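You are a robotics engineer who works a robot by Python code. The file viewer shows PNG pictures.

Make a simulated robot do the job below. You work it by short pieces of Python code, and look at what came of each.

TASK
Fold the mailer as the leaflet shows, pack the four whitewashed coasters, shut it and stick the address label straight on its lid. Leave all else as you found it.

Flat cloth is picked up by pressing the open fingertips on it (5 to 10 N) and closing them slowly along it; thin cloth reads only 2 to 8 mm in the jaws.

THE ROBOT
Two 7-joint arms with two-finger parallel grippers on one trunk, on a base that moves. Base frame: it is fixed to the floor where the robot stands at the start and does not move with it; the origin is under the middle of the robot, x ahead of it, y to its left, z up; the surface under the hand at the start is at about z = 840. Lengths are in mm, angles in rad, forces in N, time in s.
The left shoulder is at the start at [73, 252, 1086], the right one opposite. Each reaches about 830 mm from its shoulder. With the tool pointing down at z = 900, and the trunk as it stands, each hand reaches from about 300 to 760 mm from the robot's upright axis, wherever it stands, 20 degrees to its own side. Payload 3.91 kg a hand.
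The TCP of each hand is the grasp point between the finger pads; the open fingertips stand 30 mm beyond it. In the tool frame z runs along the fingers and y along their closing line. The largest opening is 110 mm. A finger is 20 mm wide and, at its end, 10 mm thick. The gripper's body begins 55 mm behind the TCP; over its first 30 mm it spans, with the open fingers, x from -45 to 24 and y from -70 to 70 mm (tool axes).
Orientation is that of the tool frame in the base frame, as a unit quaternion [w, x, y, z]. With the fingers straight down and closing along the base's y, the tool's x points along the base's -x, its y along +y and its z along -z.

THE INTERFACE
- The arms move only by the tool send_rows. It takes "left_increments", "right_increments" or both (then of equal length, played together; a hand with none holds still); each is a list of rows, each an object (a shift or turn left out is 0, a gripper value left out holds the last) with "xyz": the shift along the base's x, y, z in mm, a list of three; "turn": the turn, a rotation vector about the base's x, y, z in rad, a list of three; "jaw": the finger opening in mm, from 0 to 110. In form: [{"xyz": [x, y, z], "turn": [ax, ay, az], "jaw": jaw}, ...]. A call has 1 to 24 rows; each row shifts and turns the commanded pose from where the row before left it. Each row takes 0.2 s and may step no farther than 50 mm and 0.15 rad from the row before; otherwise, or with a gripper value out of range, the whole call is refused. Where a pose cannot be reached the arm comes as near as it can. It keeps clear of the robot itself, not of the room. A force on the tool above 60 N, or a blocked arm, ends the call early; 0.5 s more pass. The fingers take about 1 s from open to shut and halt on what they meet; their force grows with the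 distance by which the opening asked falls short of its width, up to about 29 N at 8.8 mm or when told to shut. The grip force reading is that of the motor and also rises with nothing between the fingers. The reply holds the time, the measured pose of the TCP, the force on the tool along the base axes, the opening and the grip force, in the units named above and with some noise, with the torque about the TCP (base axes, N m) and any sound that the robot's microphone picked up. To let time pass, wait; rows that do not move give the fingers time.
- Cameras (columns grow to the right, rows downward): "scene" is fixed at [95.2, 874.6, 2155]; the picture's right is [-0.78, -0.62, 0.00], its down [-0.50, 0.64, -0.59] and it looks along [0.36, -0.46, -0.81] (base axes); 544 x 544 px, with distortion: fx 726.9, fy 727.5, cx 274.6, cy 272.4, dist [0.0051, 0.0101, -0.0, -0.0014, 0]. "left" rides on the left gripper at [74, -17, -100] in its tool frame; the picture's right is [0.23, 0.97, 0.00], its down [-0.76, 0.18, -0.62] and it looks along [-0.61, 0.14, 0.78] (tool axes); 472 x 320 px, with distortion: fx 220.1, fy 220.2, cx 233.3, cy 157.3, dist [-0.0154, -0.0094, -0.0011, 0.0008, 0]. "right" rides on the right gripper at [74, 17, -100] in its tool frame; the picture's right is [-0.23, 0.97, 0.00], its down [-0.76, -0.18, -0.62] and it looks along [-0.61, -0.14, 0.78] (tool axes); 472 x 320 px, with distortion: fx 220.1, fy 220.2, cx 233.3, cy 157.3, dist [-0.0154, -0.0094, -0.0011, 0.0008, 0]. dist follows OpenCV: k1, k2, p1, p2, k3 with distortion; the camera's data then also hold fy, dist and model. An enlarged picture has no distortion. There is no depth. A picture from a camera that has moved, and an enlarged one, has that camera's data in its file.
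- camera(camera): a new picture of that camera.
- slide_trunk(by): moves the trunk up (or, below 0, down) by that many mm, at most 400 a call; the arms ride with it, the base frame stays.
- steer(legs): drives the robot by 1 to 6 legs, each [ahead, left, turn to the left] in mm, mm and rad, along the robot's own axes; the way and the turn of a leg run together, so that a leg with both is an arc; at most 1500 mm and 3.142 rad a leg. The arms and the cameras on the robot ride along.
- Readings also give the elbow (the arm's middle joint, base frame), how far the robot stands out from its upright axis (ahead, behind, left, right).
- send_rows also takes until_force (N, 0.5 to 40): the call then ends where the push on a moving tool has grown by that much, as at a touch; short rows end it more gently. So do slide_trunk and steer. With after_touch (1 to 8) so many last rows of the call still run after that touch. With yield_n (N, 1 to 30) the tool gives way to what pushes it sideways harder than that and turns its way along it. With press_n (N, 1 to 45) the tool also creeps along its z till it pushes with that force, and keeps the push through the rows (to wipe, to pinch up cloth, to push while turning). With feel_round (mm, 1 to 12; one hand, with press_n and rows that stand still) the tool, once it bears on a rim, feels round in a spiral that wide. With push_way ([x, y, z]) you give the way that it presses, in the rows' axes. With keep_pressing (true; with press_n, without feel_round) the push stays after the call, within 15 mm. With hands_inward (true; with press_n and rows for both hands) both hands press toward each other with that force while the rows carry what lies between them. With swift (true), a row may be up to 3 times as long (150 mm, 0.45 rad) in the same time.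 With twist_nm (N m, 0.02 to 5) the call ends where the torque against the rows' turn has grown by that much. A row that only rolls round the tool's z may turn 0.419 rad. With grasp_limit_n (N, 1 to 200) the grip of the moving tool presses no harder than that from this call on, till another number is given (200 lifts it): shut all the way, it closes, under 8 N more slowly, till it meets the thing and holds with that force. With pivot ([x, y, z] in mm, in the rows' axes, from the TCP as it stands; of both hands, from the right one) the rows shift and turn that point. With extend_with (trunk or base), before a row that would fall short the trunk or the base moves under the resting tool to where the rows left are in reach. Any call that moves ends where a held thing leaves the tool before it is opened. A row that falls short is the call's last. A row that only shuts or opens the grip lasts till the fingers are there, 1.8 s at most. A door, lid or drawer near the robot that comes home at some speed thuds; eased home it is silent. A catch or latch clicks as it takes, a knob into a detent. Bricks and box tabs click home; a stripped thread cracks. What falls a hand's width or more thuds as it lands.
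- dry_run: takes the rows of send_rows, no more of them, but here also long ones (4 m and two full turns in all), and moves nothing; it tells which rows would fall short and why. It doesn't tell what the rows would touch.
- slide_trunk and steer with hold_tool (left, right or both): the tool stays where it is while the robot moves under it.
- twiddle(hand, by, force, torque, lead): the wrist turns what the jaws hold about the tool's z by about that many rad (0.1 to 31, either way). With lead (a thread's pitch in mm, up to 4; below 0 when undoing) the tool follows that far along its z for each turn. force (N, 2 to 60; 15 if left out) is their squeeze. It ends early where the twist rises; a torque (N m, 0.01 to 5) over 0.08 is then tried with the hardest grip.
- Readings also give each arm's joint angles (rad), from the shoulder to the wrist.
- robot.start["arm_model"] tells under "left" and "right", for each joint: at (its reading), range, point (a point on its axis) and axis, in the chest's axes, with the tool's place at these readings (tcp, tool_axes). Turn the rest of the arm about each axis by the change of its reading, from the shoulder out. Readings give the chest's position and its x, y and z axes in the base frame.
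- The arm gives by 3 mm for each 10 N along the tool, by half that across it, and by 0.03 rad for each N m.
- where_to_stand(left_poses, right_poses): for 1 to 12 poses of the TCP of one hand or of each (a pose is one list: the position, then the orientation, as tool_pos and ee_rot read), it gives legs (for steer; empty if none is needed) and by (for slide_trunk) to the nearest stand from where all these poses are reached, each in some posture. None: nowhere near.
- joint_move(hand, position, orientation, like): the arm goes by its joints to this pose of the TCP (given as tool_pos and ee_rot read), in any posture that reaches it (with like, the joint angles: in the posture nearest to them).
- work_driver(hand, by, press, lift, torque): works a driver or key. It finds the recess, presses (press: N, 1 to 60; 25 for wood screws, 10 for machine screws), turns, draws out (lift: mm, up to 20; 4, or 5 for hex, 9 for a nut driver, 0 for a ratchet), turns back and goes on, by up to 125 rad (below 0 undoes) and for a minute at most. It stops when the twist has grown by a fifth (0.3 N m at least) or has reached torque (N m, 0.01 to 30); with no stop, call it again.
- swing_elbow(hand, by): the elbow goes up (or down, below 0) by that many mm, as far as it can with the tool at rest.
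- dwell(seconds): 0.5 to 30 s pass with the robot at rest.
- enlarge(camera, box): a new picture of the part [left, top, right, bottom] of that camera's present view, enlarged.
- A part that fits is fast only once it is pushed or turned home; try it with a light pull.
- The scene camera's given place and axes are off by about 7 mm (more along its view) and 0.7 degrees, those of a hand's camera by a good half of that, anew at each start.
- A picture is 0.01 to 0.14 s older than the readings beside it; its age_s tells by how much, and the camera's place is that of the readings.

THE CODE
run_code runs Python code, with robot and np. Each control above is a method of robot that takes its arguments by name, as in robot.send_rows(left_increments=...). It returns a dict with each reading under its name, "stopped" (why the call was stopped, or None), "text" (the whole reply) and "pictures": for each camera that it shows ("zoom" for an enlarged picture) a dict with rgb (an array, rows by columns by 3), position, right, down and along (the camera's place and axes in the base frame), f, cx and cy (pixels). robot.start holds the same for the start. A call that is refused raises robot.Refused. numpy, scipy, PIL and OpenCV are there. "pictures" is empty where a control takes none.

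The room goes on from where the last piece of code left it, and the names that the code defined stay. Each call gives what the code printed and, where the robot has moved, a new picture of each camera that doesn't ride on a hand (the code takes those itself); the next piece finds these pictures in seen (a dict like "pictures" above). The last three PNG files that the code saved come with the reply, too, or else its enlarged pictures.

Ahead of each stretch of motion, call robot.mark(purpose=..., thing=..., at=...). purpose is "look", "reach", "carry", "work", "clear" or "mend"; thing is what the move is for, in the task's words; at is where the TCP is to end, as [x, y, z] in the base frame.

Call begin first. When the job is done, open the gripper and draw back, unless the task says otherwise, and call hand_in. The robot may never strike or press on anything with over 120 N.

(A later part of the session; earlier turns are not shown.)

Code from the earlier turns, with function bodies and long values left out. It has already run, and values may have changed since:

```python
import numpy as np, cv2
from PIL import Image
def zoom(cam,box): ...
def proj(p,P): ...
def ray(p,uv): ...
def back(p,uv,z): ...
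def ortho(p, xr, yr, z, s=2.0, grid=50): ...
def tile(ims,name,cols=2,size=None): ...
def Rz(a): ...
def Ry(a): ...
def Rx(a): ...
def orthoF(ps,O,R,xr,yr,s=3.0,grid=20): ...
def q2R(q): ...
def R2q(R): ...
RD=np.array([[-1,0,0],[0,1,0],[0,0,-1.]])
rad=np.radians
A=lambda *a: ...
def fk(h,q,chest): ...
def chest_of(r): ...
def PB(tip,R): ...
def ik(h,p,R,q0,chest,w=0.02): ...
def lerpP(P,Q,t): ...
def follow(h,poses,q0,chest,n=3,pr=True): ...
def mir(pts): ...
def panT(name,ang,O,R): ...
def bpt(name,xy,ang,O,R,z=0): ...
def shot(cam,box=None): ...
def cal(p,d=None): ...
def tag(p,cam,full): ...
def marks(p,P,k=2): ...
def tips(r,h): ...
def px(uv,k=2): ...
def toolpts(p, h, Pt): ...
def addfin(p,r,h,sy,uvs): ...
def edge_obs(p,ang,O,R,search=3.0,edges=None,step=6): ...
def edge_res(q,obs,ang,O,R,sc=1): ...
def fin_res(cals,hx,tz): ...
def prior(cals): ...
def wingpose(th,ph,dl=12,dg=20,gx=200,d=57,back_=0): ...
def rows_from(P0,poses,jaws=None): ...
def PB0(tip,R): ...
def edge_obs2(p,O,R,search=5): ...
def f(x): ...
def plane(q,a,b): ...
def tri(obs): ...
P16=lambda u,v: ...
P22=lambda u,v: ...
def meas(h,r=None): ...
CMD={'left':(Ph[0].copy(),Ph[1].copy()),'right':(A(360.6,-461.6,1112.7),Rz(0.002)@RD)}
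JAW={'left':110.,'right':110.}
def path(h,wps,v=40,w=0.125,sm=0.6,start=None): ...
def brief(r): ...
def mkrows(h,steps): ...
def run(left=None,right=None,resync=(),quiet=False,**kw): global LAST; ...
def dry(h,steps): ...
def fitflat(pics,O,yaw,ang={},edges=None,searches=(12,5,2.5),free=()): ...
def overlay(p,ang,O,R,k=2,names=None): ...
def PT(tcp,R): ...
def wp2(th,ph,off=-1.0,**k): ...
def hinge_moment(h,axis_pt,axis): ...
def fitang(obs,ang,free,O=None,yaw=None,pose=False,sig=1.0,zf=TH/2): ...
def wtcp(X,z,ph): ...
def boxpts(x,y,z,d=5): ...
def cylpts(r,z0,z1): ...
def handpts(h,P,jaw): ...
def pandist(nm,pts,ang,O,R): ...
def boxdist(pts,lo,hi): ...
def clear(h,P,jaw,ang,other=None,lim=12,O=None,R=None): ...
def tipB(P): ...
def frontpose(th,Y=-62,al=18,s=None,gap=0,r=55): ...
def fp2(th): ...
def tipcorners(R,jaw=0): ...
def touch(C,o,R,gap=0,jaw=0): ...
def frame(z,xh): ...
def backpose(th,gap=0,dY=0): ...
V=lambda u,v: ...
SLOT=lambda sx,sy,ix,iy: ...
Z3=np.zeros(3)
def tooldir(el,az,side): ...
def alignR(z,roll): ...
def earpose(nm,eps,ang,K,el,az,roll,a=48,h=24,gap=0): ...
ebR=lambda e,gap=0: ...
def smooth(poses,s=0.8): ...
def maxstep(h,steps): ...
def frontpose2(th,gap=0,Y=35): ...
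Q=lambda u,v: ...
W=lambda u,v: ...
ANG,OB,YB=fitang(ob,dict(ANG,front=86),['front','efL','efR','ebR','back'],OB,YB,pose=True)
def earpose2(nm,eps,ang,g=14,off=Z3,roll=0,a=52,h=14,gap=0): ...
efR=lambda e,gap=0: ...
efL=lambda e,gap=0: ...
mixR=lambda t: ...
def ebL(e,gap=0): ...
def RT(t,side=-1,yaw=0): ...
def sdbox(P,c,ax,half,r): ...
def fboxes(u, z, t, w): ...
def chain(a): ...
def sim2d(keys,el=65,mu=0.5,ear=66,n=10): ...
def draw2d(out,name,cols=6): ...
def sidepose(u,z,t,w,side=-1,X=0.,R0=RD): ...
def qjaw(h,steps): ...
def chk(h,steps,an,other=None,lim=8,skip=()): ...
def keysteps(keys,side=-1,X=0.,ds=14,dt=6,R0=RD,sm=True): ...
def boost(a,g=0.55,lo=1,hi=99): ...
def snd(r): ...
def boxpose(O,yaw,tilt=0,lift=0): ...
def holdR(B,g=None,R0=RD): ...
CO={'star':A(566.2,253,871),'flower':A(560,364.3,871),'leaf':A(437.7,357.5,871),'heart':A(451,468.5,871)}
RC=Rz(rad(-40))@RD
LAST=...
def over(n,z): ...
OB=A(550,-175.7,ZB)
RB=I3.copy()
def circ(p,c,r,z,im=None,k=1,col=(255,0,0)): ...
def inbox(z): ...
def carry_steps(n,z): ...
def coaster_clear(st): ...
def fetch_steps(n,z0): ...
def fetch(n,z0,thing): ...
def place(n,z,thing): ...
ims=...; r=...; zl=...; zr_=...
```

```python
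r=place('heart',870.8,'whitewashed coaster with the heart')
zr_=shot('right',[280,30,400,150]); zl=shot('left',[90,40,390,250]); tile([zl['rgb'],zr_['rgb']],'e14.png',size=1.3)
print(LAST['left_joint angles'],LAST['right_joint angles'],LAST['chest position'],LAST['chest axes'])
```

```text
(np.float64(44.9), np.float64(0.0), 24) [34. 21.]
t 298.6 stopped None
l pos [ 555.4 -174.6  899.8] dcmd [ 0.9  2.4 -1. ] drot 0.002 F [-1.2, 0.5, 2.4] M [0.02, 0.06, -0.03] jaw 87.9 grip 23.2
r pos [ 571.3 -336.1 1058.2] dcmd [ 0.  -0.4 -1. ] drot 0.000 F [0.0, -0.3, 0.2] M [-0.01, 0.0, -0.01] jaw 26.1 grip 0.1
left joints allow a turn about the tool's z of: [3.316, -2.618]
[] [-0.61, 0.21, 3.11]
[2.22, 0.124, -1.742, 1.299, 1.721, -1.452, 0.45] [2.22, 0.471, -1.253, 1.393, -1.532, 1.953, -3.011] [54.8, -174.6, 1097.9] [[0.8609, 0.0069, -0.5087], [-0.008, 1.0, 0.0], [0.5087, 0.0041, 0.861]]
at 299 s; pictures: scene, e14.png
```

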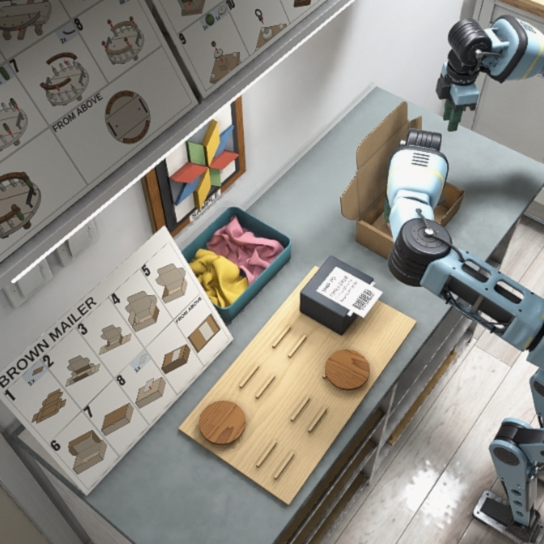

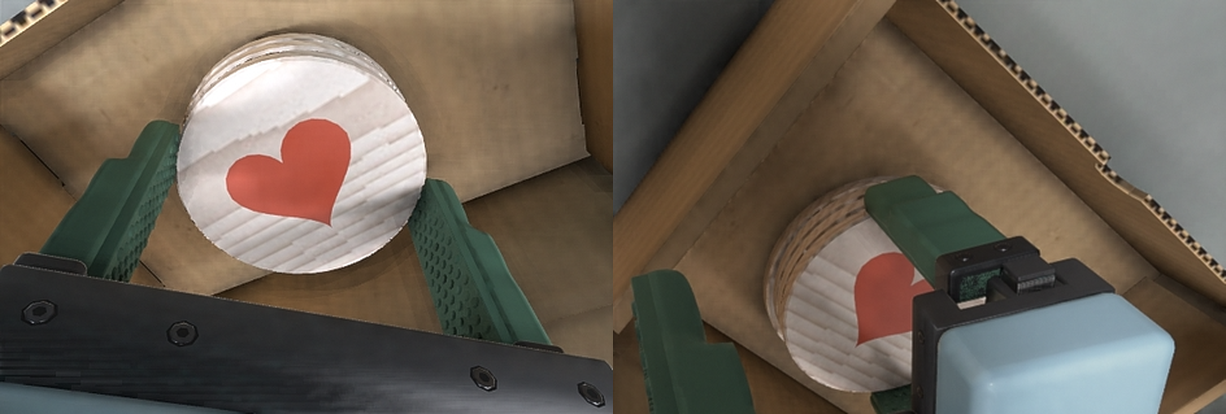

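```python
pr_=shot('right'); zs=shot('scene',[330,90,480,280]); zr_=shot('right',[150,100,420,300])
tile([overlay(zs,ANG,OB,RB,k=1.7),overlay(zr_,ANG,OB,RB,k=2)],'f1.png')
def wingpose(side,ang,l=108,w=38,kap=12,flip=False,back_=0,O=None,R=None):
    O=OB if O is None else O; R=RB if R is None else R
    nm='wL' if side>0 else 'wR'; Rp,tp=panT(nm,ang,O,R)
    ld=A(1,0,0); wd=A(0,side,0); k=rad(kap); z=-np.cos(k)*ld-np.sin(k)*wd; x=(np.cos(k)*wd-np.sin(k)*ld)*(-1 if flip else 1)
    p=A(136.3+l,side*(101.3+w),0)-z*back_
    return Rp@p+tp,Rp@np.c_[x,np.cross(z,x),z]
def wseq(side,kap,flip,back_end=88):
    a=dict(ANG); out=[(wingpose(side,a,kap=kap,flip=flip,back_=55),dict(a))]
    for ps,lid in ((0,-3),(30,-3),(60,0),(92,5),(93,20),(93,38),(93,56)):
        a=dict(ANG); a.update(wL=ps,wR=ps,lid=lid); out.append((wingpose(side,a,kap=kap,flip=flip),a))
    return out
ch=chest_of(LAST)
for h,side,flip in (('left',1,False),('right',-1,True),('right',-1,False)):
  for kap in (12,28):
    q=wseq(side,kap,flip); print(h,kap,flip)
    follow(h,[s[0] for s in q],LAST[h+'_joint angles'],ch,n=5)
    print([{k:v for k,v in clear(h,P,3,a,lim=12).items() if k not in('f:wL','f:wR')} for P,a in q])
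```

```text
left 12 False
l [ 652.  -25. 1069.] err 0.0 0.00 [ 2.41  0.1  -1.77  0.43  2.11 -1.86 -1.16] elbow [ 390.   83. 1182.] wrist [ 683.   15. 1253.]
l [ 644.  -36. 1016.] err 0.0 0.00 [ 2.35  0.22 -1.75  0.73  2.09 -1.71 -1.02] elbow [ 392.  123. 1163.] wrist [ 674.    3. 1200.]
l [ 625.  -41. 1019.] err 0.0 0.00 [ 2.37  0.34 -1.69  1.05  1.98 -1.6  -0.33] elbow [ 382.  164. 1169.] wrist [ 636.   -7. 1206.]
l [ 605.  -55. 1021.] err 0.0 0.00 [ 2.39  0.4  -1.66  1.29  1.83 -1.54  0.36] elbow [ 376.  181. 1174.] wrist [ 592.  -36. 1209.]
l [ 591.  -76. 1019.] err 0.0 0.00 [ 2.41  0.37 -1.68  1.43  1.69 -1.53  1.07] elbow [ 376.  173. 1182.] wrist [ 556.  -77. 1206.]
l [ 564.  -76. 1006.] err 0.0 0.00 [ 2.37  0.48 -1.63  1.78  1.38 -1.47  1.36] elbow [ 368.  208. 1166.] wrist [ 482.  -78. 1177.]
l [537. -76. 982.] err 0.0 0.00 [ 2.3   0.54 -1.68  2.1   0.95 -1.49  1.66] elbow [ 364.  226. 1144.] wrist [ 406.  -78. 1120.]
l [519. -76. 951.] err 0.0 0.00 [ 2.2   0.53 -1.83  2.27  0.45 -1.62  1.89] elbow [ 370.  222. 1110.] wrist [ 352.  -78. 1042.]
[{}, {'B:flap': 11.8}, {'B:flap': 10.9}, {'B:flap': 8.9}, {'B:flap': 4.9}, {'B:flap': 4.5}, {'B:flap': 4.5}, {'B:flap': 4.5}]
left 28 False
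l [ 652.  -11. 1064.] err 0.0 0.00 [ 2.32  0.31 -1.54  0.65  2.15 -1.74 -1.08] elbow [ 388.  152. 1160.] wrist [ 679.   79. 1230.]
l [ 644.  -36. 1016.] err 0.0 0.00 [ 2.24  0.35 -1.52  0.84  2.1  -1.62 -0.99] elbow [ 389.  167. 1133.] wrist [ 671.   53. 1182.]
l [ 625.  -41. 1019.] err 0.0 0.00 [ 2.23  0.52 -1.46  1.28  1.87 -1.42 -0.25] elbow [ 369.  220. 1129.] wrist [ 608.   36. 1192.]
l [ 605.  -55. 1021.] err 0.0 0.00 [ 2.26  0.55 -1.48  1.56  1.57 -1.38  0.51] elbow [ 363.  230. 1138.] wrist [ 547.  -11. 1196.]
l [ 591.  -76. 1019.] err 0.0 0.00 [ 2.36  0.45 -1.6   1.67  1.37 -1.48  1.26] elbow [ 372.  198. 1165.] wrist [ 506.  -79. 1189.]
l [ 564.  -76. 1006.] err 0.0 0.00 [ 2.33  0.52 -1.64  1.97  1.04 -1.48  1.53] elbow [ 366.  219. 1153.] wrist [ 438.  -81. 1148.]
l [537. -76. 982.] err 0.0 0.00 [ 2.27  0.53 -1.77  2.21  0.59 -1.57  1.81] elbow [ 368.  223. 1132.] wrist [ 373.  -81. 1079.]
l [519. -76. 951.] err 0.0 0.00 [ 1.83  0.54 -1.64  2.28 -0.09 -1.76  1.66] elbow [ 357.  227. 1004.] wrist [334. -81. 992.]
[{}, {}, {}, {}, {}, {}, {}, {}]
right 12 True
r [ 652. -326. 1069.] err 0.0 0.00 [ 2.46  0.15 -1.93  0.52 -0.87  1.8  -1.15] elbow [ 391. -445. 1193.] wrist [ 683. -366. 1253.]
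r [ 644. -315. 1016.] err 0.0 0.00 [ 2.39  0.25 -1.85  0.78 -0.96  1.66 -1.03] elbow [ 393. -479. 1173.] wrist [ 674. -354. 1200.]
r [ 625. -310. 1019.] err 0.0 0.00 [ 2.4   0.37 -1.76  1.08 -1.11  1.57 -0.33] elbow [ 383. -518. 1177.] wrist [ 636. -344. 1206.]
r [ 605. -296. 1021.] err 0.0 0.00 [ 2.4   0.43 -1.69  1.31 -1.3   1.52  0.37] elbow [ 377. -535. 1178.] wrist [ 592. -316. 1209.]
r [ 591. -276. 1019.] err 0.0 0.00 [ 2.42  0.4  -1.69  1.45 -1.44  1.53  1.08] elbow [ 378. -526. 1184.] wrist [ 556. -274. 1206.]
r [ 564. -275. 1006.] err 0.0 0.00 [ 2.38  0.51 -1.64  1.8  -1.76  1.47  1.37] elbow [ 370. -560. 1168.] wrist [ 482. -273. 1177.]
r [ 537. -275.  982.] err 0.0 0.00 [ 2.35  0.56 -1.73  2.11 -2.17  1.46  1.68] elbow [ 365. -577. 1154.] wrist [ 406. -273. 1120.]
r [ 519. -275.  951.] err 0.0 0.00 [ 2.38  0.49 -2.01  2.29 -2.62  1.54  2.05] elbow [ 373. -558. 1159.] wrist [ 352. -273. 1042.]
[{}, {}, {}, {}, {}, {}, {}, {}]
right 28 True
r [ 652. -341. 1064.] err 0.0 0.00 [ 2.42  0.34 -1.82  0.7  -0.76  1.66 -1.12] elbow [ 385. -508. 1180.] wrist [ 679. -430. 1230.]
r [ 644. -315. 1016.] err 0.0 0.00 [ 2.32  0.39 -1.71  0.88 -0.88  1.55 -1.02] elbow [ 388. -522. 1151.] wrist [ 671. -404. 1182.]
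r [ 625. -310. 1019.] err 0.0 0.00 [ 2.28  0.56 -1.54  1.3  -1.22  1.37 -0.26] elbow [ 369. -575. 1141.] wrist [ 609. -387. 1192.]
r [ 605. -296. 1021.] err 0.0 0.00 [ 2.28  0.58 -1.5   1.58 -1.56  1.37  0.51] elbow [ 364. -583. 1141.] wrist [ 548. -341. 1196.]
r [ 591. -276. 1019.] err 0.0 0.00 [ 2.37  0.48 -1.62  1.69 -1.77  1.47  1.27] elbow [ 374. -551. 1168.] wrist [ 506. -273. 1189.]
r [ 564. -275. 1006.] err 0.0 0.00 [ 2.36  0.54 -1.68  1.99 -2.08  1.46  1.56] elbow [ 366. -570. 1161.] wrist [ 438. -270. 1148.]
r [ 537. -275.  982.] err 0.0 0.00 [ 2.39  0.53 -1.9   2.23 -2.51  1.51  1.91] elbow [ 367. -567. 1165.] wrist [ 373. -270. 1079.]
r [ 519. -275.  951.] err 0.0 0.00 [ 2.52  0.27 -2.33  2.3  -2.83  1.69  2.41] elbow [ 381. -492. 1201.] wrist [ 334. -270.  992.]
[{}, {}, {}, {}, {}, {}, {}, {}]
right 12 False
r [ 652. -326. 1069.] err 90.2 0.71 [ 2.11  0.47 -1.08  1.5  -1.57  1.81 -2.97] elbow [ 383. -552. 1105.] wrist [ 550. -336. 1249.]
r [ 644. -315. 1016.] err 74.7 0.70 [ 2.26  0.54 -1.49  1.63 -1.57  1.48 -2.97] elbow [ 372. -571. 1136.] wrist [ 532. -312. 1188.]
r [ 625. -310. 1019.] err 33.9 0.27 [ 2.12  0.46 -1.23  1.39 -1.57  1.75 -2.97] elbow [ 386. -545. 1103.] wrist [ 582. -329. 1205.]
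r [ 605. -296. 1021.] err 0.0 0.00 [ 2.33  0.43 -1.57  1.31 -1.38  1.59 -2.75] elbow [ 382. -536. 1159.] wrist [ 592. -316. 1209.]
r [ 591. -276. 1019.] err 0.0 0.00 [ 2.42  0.4  -1.68  1.45 -1.45  1.53 -2.06] elbow [ 379. -526. 1183.] wrist [ 556. -274. 1205.]
r [ 564. -275. 1006.] err 0.0 0.00 [ 2.38  0.51 -1.64  1.8  -1.76  1.47 -1.77] elbow [ 369. -560. 1168.] wrist [ 482. -273. 1177.]
r [ 537. -275.  982.] err 0.0 0.00 [ 2.35  0.56 -1.73  2.11 -2.17  1.46 -1.46] elbow [ 365. -577. 1155.] wrist [ 406. -273. 1120.]
r [ 519. -275.  951.] err 0.0 0.00 [ 2.4   0.49 -2.03  2.29 -2.62  1.53 -1.08] elbow [ 373. -556. 1164.] wrist [ 352. -273. 1042.]
[{}, {'B:flap': 11.8}, {'B:flap': 10.9}, {'B:flap': 8.9}, {'B:flap': 4.9}, {'B:flap': 4.5}, {'B:flap': 4.5}, {'B:flap': 4.5}]
right 28 False
r [ 652. -341. 1064.] err 81.5 0.71 [ 2.01  0.57 -0.97  1.58 -1.57  1.64 -2.97] elbow [ 369. -584. 1077.] wrist [ 543. -384. 1235.]
r [ 644. -315. 1016.] err 66.4 0.69 [ 2.24  0.66 -1.51  1.72 -1.57  1.2  -2.97] elbow [ 354. -604. 1129.] wrist [ 524. -350. 1173.]
r [ 625. -310. 1019.] err 25.9 0.24 [ 2.08  0.58 -1.22  1.54 -1.57  1.48 -2.97] elbow [ 368. -584. 1092.] wrist [ 561. -365. 1192.]
r [ 605. -296. 1021.] err 0.0 0.00 [ 2.26  0.58 -1.47  1.58 -1.58  1.39 -2.63] elbow [ 366. -583. 1136.] wrist [ 547. -341. 1196.]
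r [ 591. -276. 1019.] err 0.0 0.00 [ 2.37  0.48 -1.62  1.69 -1.77  1.47 -1.87] elbow [ 373. -551. 1168.] wrist [ 506. -273. 1189.]
r [ 564. -275. 1006.] err 0.0 0.00 [ 2.37  0.54 -1.68  1.99 -2.08  1.45 -1.58] elbow [ 366. -570. 1162.] wrist [ 438. -270. 1148.]
r [ 537. -275.  982.] err 0.0 0.00 [ 2.4   0.52 -1.91  2.23 -2.5   1.51 -1.22] elbow [ 367. -566. 1167.] wrist [ 373. -270. 1078.]
r [ 519. -275.  951.] err 0.0 0.00 [ 2.54  0.25 -2.35  2.3  -2.82  1.68 -0.7 ] elbow [ 380. -487. 1207.] wrist [ 334. -270.  992.]
[{}, {}, {}, {}, {}, {}, {}, {}]
at 299 s; pictures: f1.png
```

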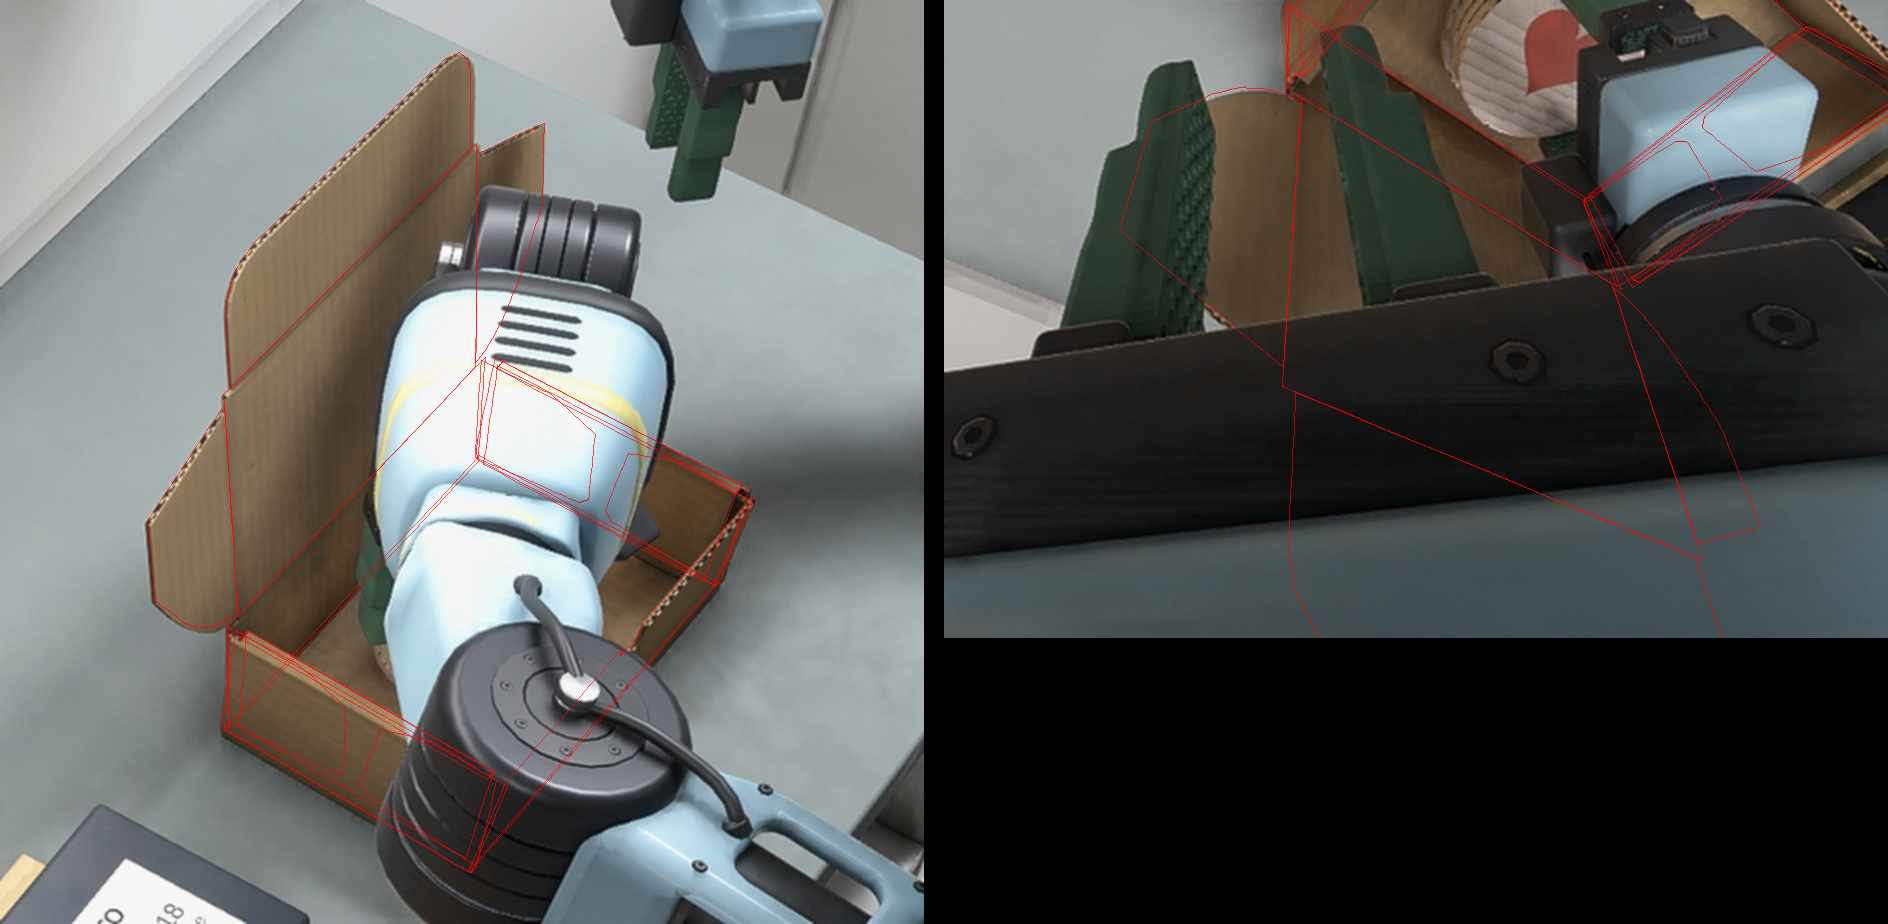

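```python
KAP=20
preL=wingpose(1,ANG,l=150,w=72,kap=KAP); preR=wingpose(-1,ANG,l=150,w=72,kap=KAP,flip=True)
gL=wingpose(1,ANG,kap=KAP); gR=wingpose(-1,ANG,kap=KAP,flip=True)
s=[(inbox(871.5),100),(inbox(874),100)]; JAW['left']=100
sl=s+qjaw('left',path('left',[(inbox(945),100,30),((A(575,-60,1045),lerpP((Z3,RC),(Z3,preL[1]),.55)[1]),50,34),((preL[0]+A(-25,8,4),preL[1]),30,30),(preL,30,20)],start=s[-1][0],sm=0.55)); JAW['left']=81
CMD['right']=meas('right')
mid=(A(585,-375,1072),Rz(rad(-25))@Rx(rad(8))@RD)
sr=qjaw('right',path('right',[(mid,30),((preR[0]+A(-20,-8,4),preR[1]),30,30),(preR,30,20)],sm=0.5,w=0.14))
print(maxstep('left',sl),maxstep('right',sr))
chk('left',sl,ANG,sr,lim=12,skip=('f:base','counter')); chk('right',sr,ANG,sl,lim=12)
dry('left',sl); dry('right',sr)
def foldseq():
    out=[]
    for t in np.linspace(0,1,13)[1:]:
        a=dict(ANG); a.update(wL=94*t,wR=94*t); out.append(a)
    for ph in np.linspace(99.5,34,10)[1:]:
        a=dict(out[-1]); b=float(np.interp(-ph,[-99.5,-75],[83.5,90])); a.update(back=b,lid=180-ph-b); out.append(a)
    return out
FS=foldseq()
for h,side,flip,pre in (('left',1,False,preL),('right',-1,True,preR)):
    seq=[(pre,30),(wingpose(side,ANG,kap=KAP,flip=flip),30)]+[(wingpose(side,a,kap=KAP,flip=flip),30) for a in FS]
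    if h=='right': seq=[(mid,30)]+seq
    else: seq=[(inbox(945),100)]+seq
    print(h,robot.dry_run(**{h+'_increments':mkrows(h,seq)})['text'])
for a in FS[2::3]:
    Pl,Pr=wingpose(1,a,kap=KAP),wingpose(-1,a,kap=KAP,flip=True)
    print(round(a['wL']),round(a['lid']),{k:v for k,v in clear('left',Pl,3,a,other=(Pr,3),lim=12).items() if k!='f:wL'},{k:v for k,v in clear('right',Pr,3,a,lim=12).items() if k!='f:wR'})
```

```text
(np.float64(32.8), np.float64(0.121), 15) (np.float64(13.3), np.float64(0.134), 21)
l 11 [ 59. 155. 187.] 35 {'f:wL': 10.4}
left 15 rows: every row is in reach
right 21 rows: every row is in reach
left every row is in reach
right right hand would fall short: row 16, 17, 18, 19, 20, 21, 22, 23, 24 (row 16: the arm would meet the other arm; short by 12.0 mm and 0.087 rad; another posture of the arm reaches the last pose; with extend_with the robot looks for a place from which the rows are in reach)
24 -3 {} {}
47 -3 {} {}
70 -3 {} {}
94 -3 {} {}
94 13 {} {}
94 34 {} {}
94 56 {'f:sL': 8.9, 'f:tL': 8.7, 'f:iL': 9.1} {'f:sR': 8.9, 'f:tR': 8.7, 'f:iR': 9.1}
at 299 s; pictures: scene
```

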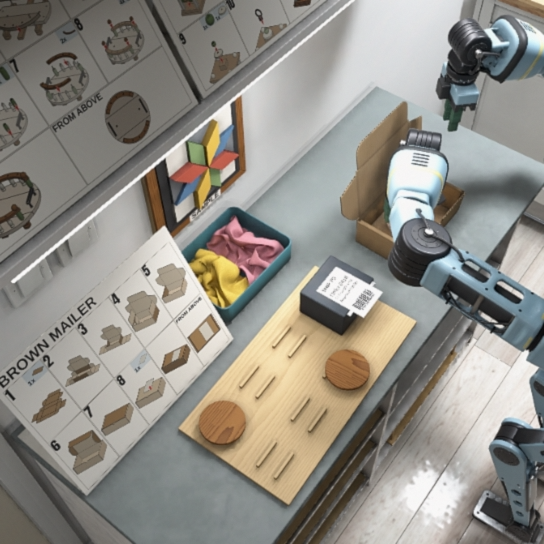

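```python
robot.mark(purpose='reach',thing='mailer: the two wings of the lid',at=list(gL[0].round(0)))
r=run(left=sl,right=sr+[sr[-1]]); print(snd(r))
pl=shot('left'); pr_=shot('right'); zs=shot('scene',[330,90,480,280])
tile([overlay(pl,ANG,OB,RB),overlay(pr_,ANG,OB,RB)],'f2.png',cols=1)
seqL=[(gL,30)]+[(wingpose(1,a,kap=KAP),30) for a in FS]; seqR=[(gR,30)]+[(wingpose(-1,a,kap=KAP,flip=True),30) for a in FS]
print(robot.dry_run(left_increments=mkrows('left',seqL),right_increments=mkrows('right',seqR))['text'])
```

```text
t 303.2 stopped None
l pos [ 651.5   -1.  1057. ] dcmd [ 1.   1.4 -0.7] drot 0.003 F [0.3, 0.7, -0.3] M [0.01, 0.0, -0.01] jaw 29.8 grip 0.1
r pos [ 649.8 -348.8 1059.9] dcmd [-0.7  0.2  2.2] drot 0.007 F [0.7, -0.8, 0.0] M [0.03, 0.03, 0.01] jaw 29.9 grip 0.0
left joints allow a turn about the tool's z of: [1.92, -4.189]
right joints allow a turn about the tool's z of: [4.189, -1.92]
[]
every row is in reach
at 303 s; pictures: scene, f2.png
```

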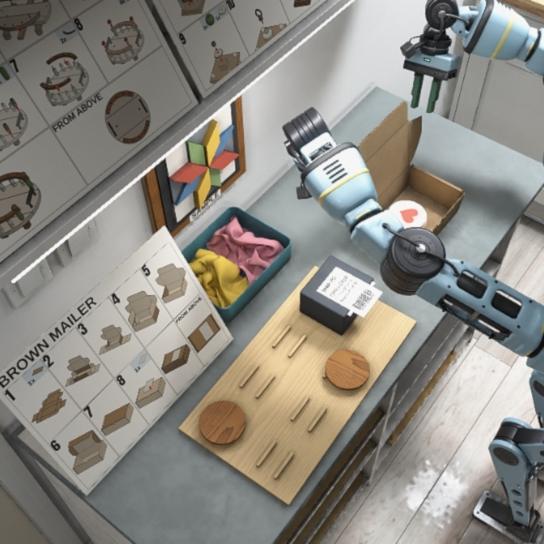

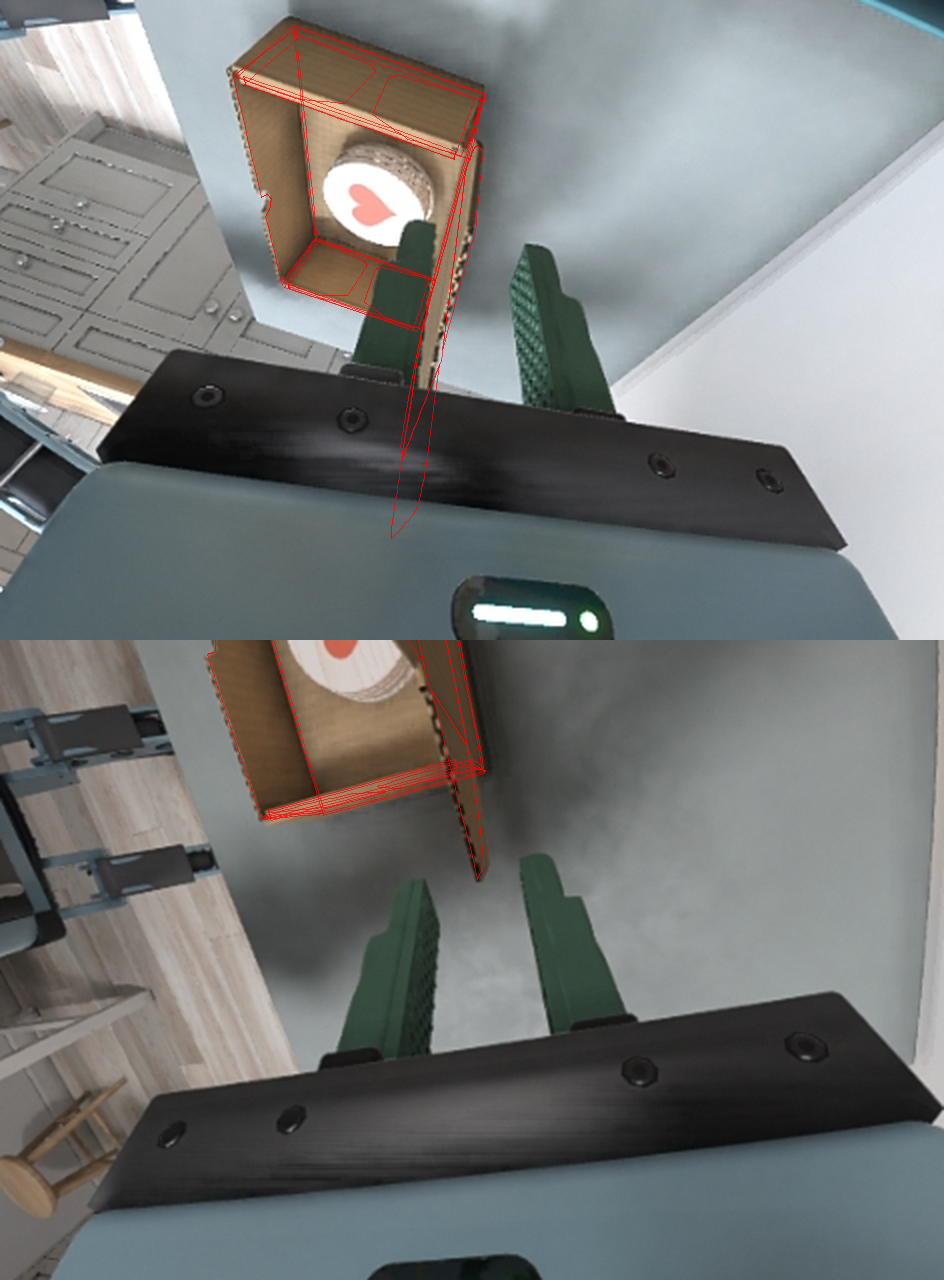

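```python
OB=OB+A(0,1.2,0)
CMD['left']=(meas('left')[0],CMD['left'][1]); CMD['right']=(meas('right')[0],CMD['right'][1])
gL=wingpose(1,ANG,kap=KAP); gR=wingpose(-1,ANG,kap=KAP,flip=True)
sl=[(lerpP(CMD['left'],gL,t),j) for t,j in ((.2,30),(.55,30),(.85,24),(1,16),(1,0),(1,0))]
sr=[(lerpP(CMD['right'],gR,t),j) for t,j in ((.2,30),(.55,30),(.85,24),(1,16),(1,0),(1,0))]
r=run(left=sl,right=sr); print(snd(r))
ok=all(0.5<r[h+'_gripper_width']<4 for h in('left','right')) or all(r[h+'_gripper_width']<4 for h in('left','right'))
pl=shot('left'); pr_=shot('right')
tile([overlay(pl,ANG,OB,RB),overlay(pr_,ANG,OB,RB)],'f3.png',cols=1)
```

```text
t 305.0 stopped None
l pos [ 642.2  -34.9 1018.8] dcmd [-1.4  0.3  2.5] drot 0.003 F [0.0, 0.2, 0.8] M [-0.01, -0.02, -0.03] jaw 2.2 grip 29.0
r pos [ 642.3 -312.4 1016.1] dcmd [-1.3  1.4 -0.2] drot 0.003 F [-0.3, -0.5, -0.1] M [0.05, 0.0, -0.01] jaw 2.0 grip 28.8
left joints allow a turn about the tool's z of: [1.92, -4.014]
right joints allow a turn about the tool's z of: [4.189, -2.094]
[]
at 305 s; pictures: scene, f3.png
```

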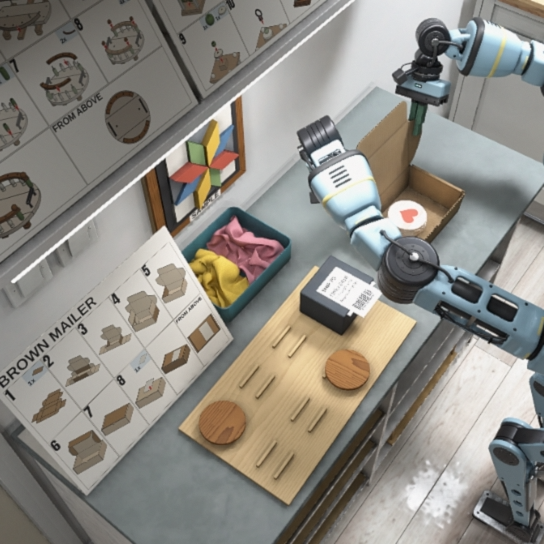

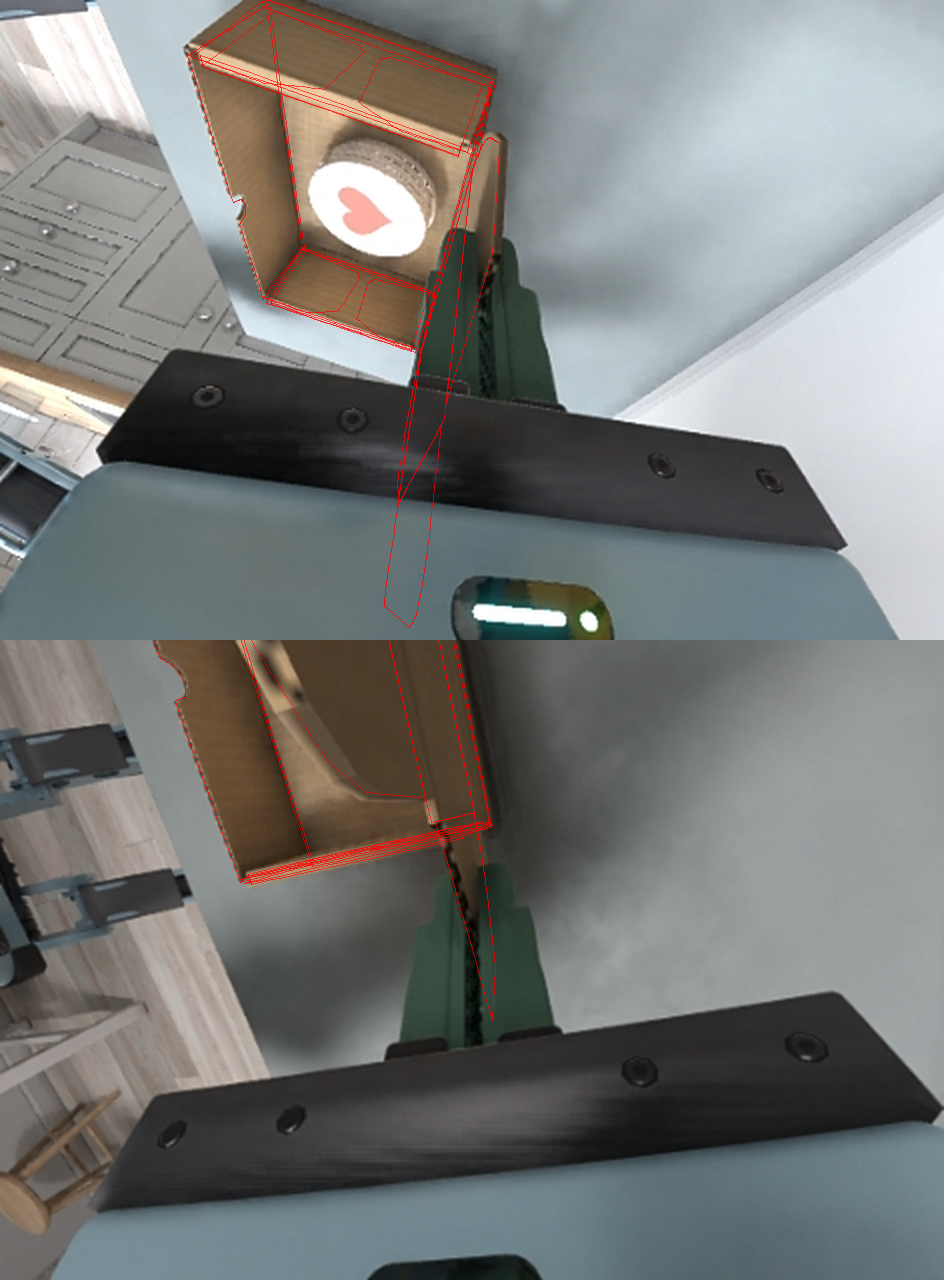

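```python
def wp(side,a,**k):
    P=wingpose(side,a,kap=KAP,flip=side<0,**k); return (P[0]+RB@A(0,side*0.8*a['wL']/94,0),P[1])
ts=[0.04,0.11,0.195,0.28,0.365,0.45,0.535,0.62,0.705,0.79,0.875,0.95,1,1]
As=[dict(ANG,wL=94*t,wR=94*t) for t in ts]
sl=[(wp(1,a),0) for a in As]; sr=[(wp(-1,a),0) for a in As]
print(maxstep('left',sl),maxstep('right',sr))
robot.mark(purpose='work',thing='mailer: fold both wings of the lid in',at=list(sl[-1][0][0].round(0)))
r=run(left=sl,right=sr); print(snd(r))
an=As[-1]
pl=shot('left'); pr_=shot('right'); zs=shot('scene',[330,90,480,280])
tile([overlay(pl,an,OB,RB),overlay(pr_,an,OB,RB)],'f4.png',cols=1)
```

```text
(np.float64(5.3), np.float64(0.139), 14) (np.float64(5.3), np.float64(0.139), 14)
t 308.0 stopped None
l pos [ 604.8  -75.4 1024.5] dcmd [-1.4 -0.3  2. ] drot 0.011 F [0.3, -1.6, 7.0] M [-0.12, -0.01, -0.09] jaw 2.2 grip 28.8
r pos [ 605.4 -274.3 1022.1] dcmd [-0.8 -0.4 -0.4] drot 0.007 F [0.2, -1.7, -0.4] M [-0.12, -0.25, 0.07] jaw 2.0 grip 29.0
left joints allow a turn about the tool's z of: [4.014, -1.92]
right joints allow a turn about the tool's z of: [1.92, -4.014]
[]
at 308 s; pictures: scene, f4.png
```

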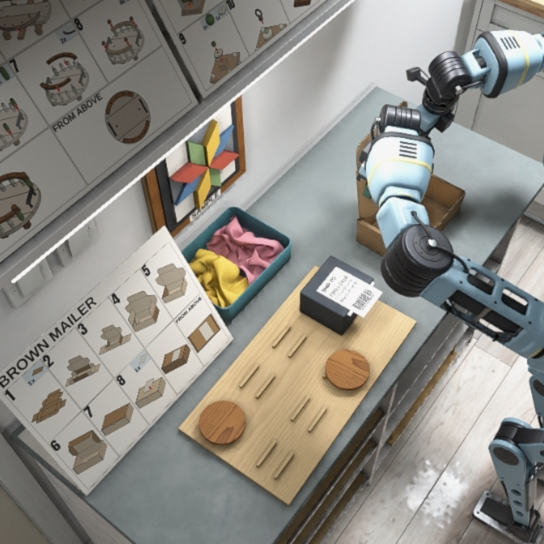

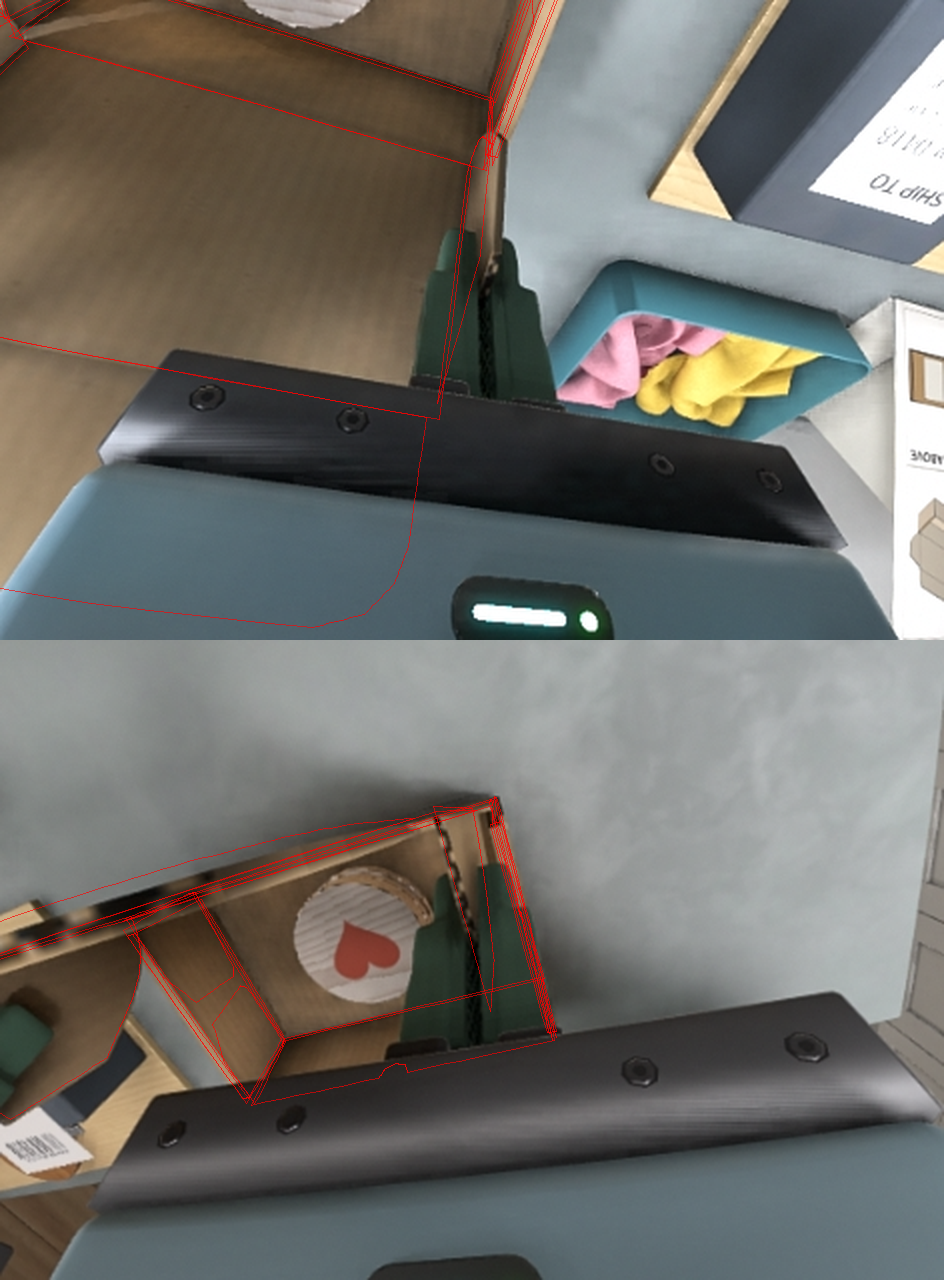

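```python
def lidang(ph,**k):
    b=float(np.interp(-ph,[-99.5,-75],[83.5,90])); return dict(ANG,**{**dict(wL=94,wR=94,back=b,lid=180-ph-b),**k})
phs=[97,92,86,80,74,68,62,56,50,44,38.5,34.5,34]
As=[lidang(p) for p in phs]
sl=[(wp(1,a,l=109.5),0) for a in As]; sr=[(wp(-1,a),0) for a in As]
print(maxstep('left',sl),maxstep('right',sr))
robot.mark(purpose='work',thing='mailer: swing the lid down with its wings inside the side walls',at=list(sl[-1][0][0].round(0)))
r=run(left=sl,right=sr,until_force=12); print(snd(r))
an=As[-1]
pl=shot('left'); pr_=shot('right'); zs=shot('scene',[330,130,490,290])
tile([overlay(pl,an,OB,RB),overlay(pr_,an,OB,RB)],'f5.png',cols=1); tile([overlay(zs,an,OB,RB,k=1.6),Image.fromarray(zs['rgb']).resize((870,870),Image.LANCZOS)],'f6.png')
```

```text
(np.float64(13.9), np.float64(0.105), 13) (np.float64(13.7), np.float64(0.105), 13)
t 314.1 stopped None
l pos [506.  -75.1 940.6] dcmd [-0.  -0.   0.6] drot 0.003 F [-1.1, 2.2, 3.5] M [-0.06, 0.02, -0.06] jaw 2.2 grip 28.8
r pos [ 507.3 -273.9  938.9] dcmd [ 0.   0.  -0.3] drot 0.006 F [2.0, -2.4, 0.3] M [-0.03, -0.26, -0.13] jaw 2.0 grip 28.7
left joints allow a turn about the tool's z of: [5.76, -2.618]
right joints allow a turn about the tool's z of: [0.524, -5.76]
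[]
at 314 s; pictures: scene, f5.png, f6.png
```

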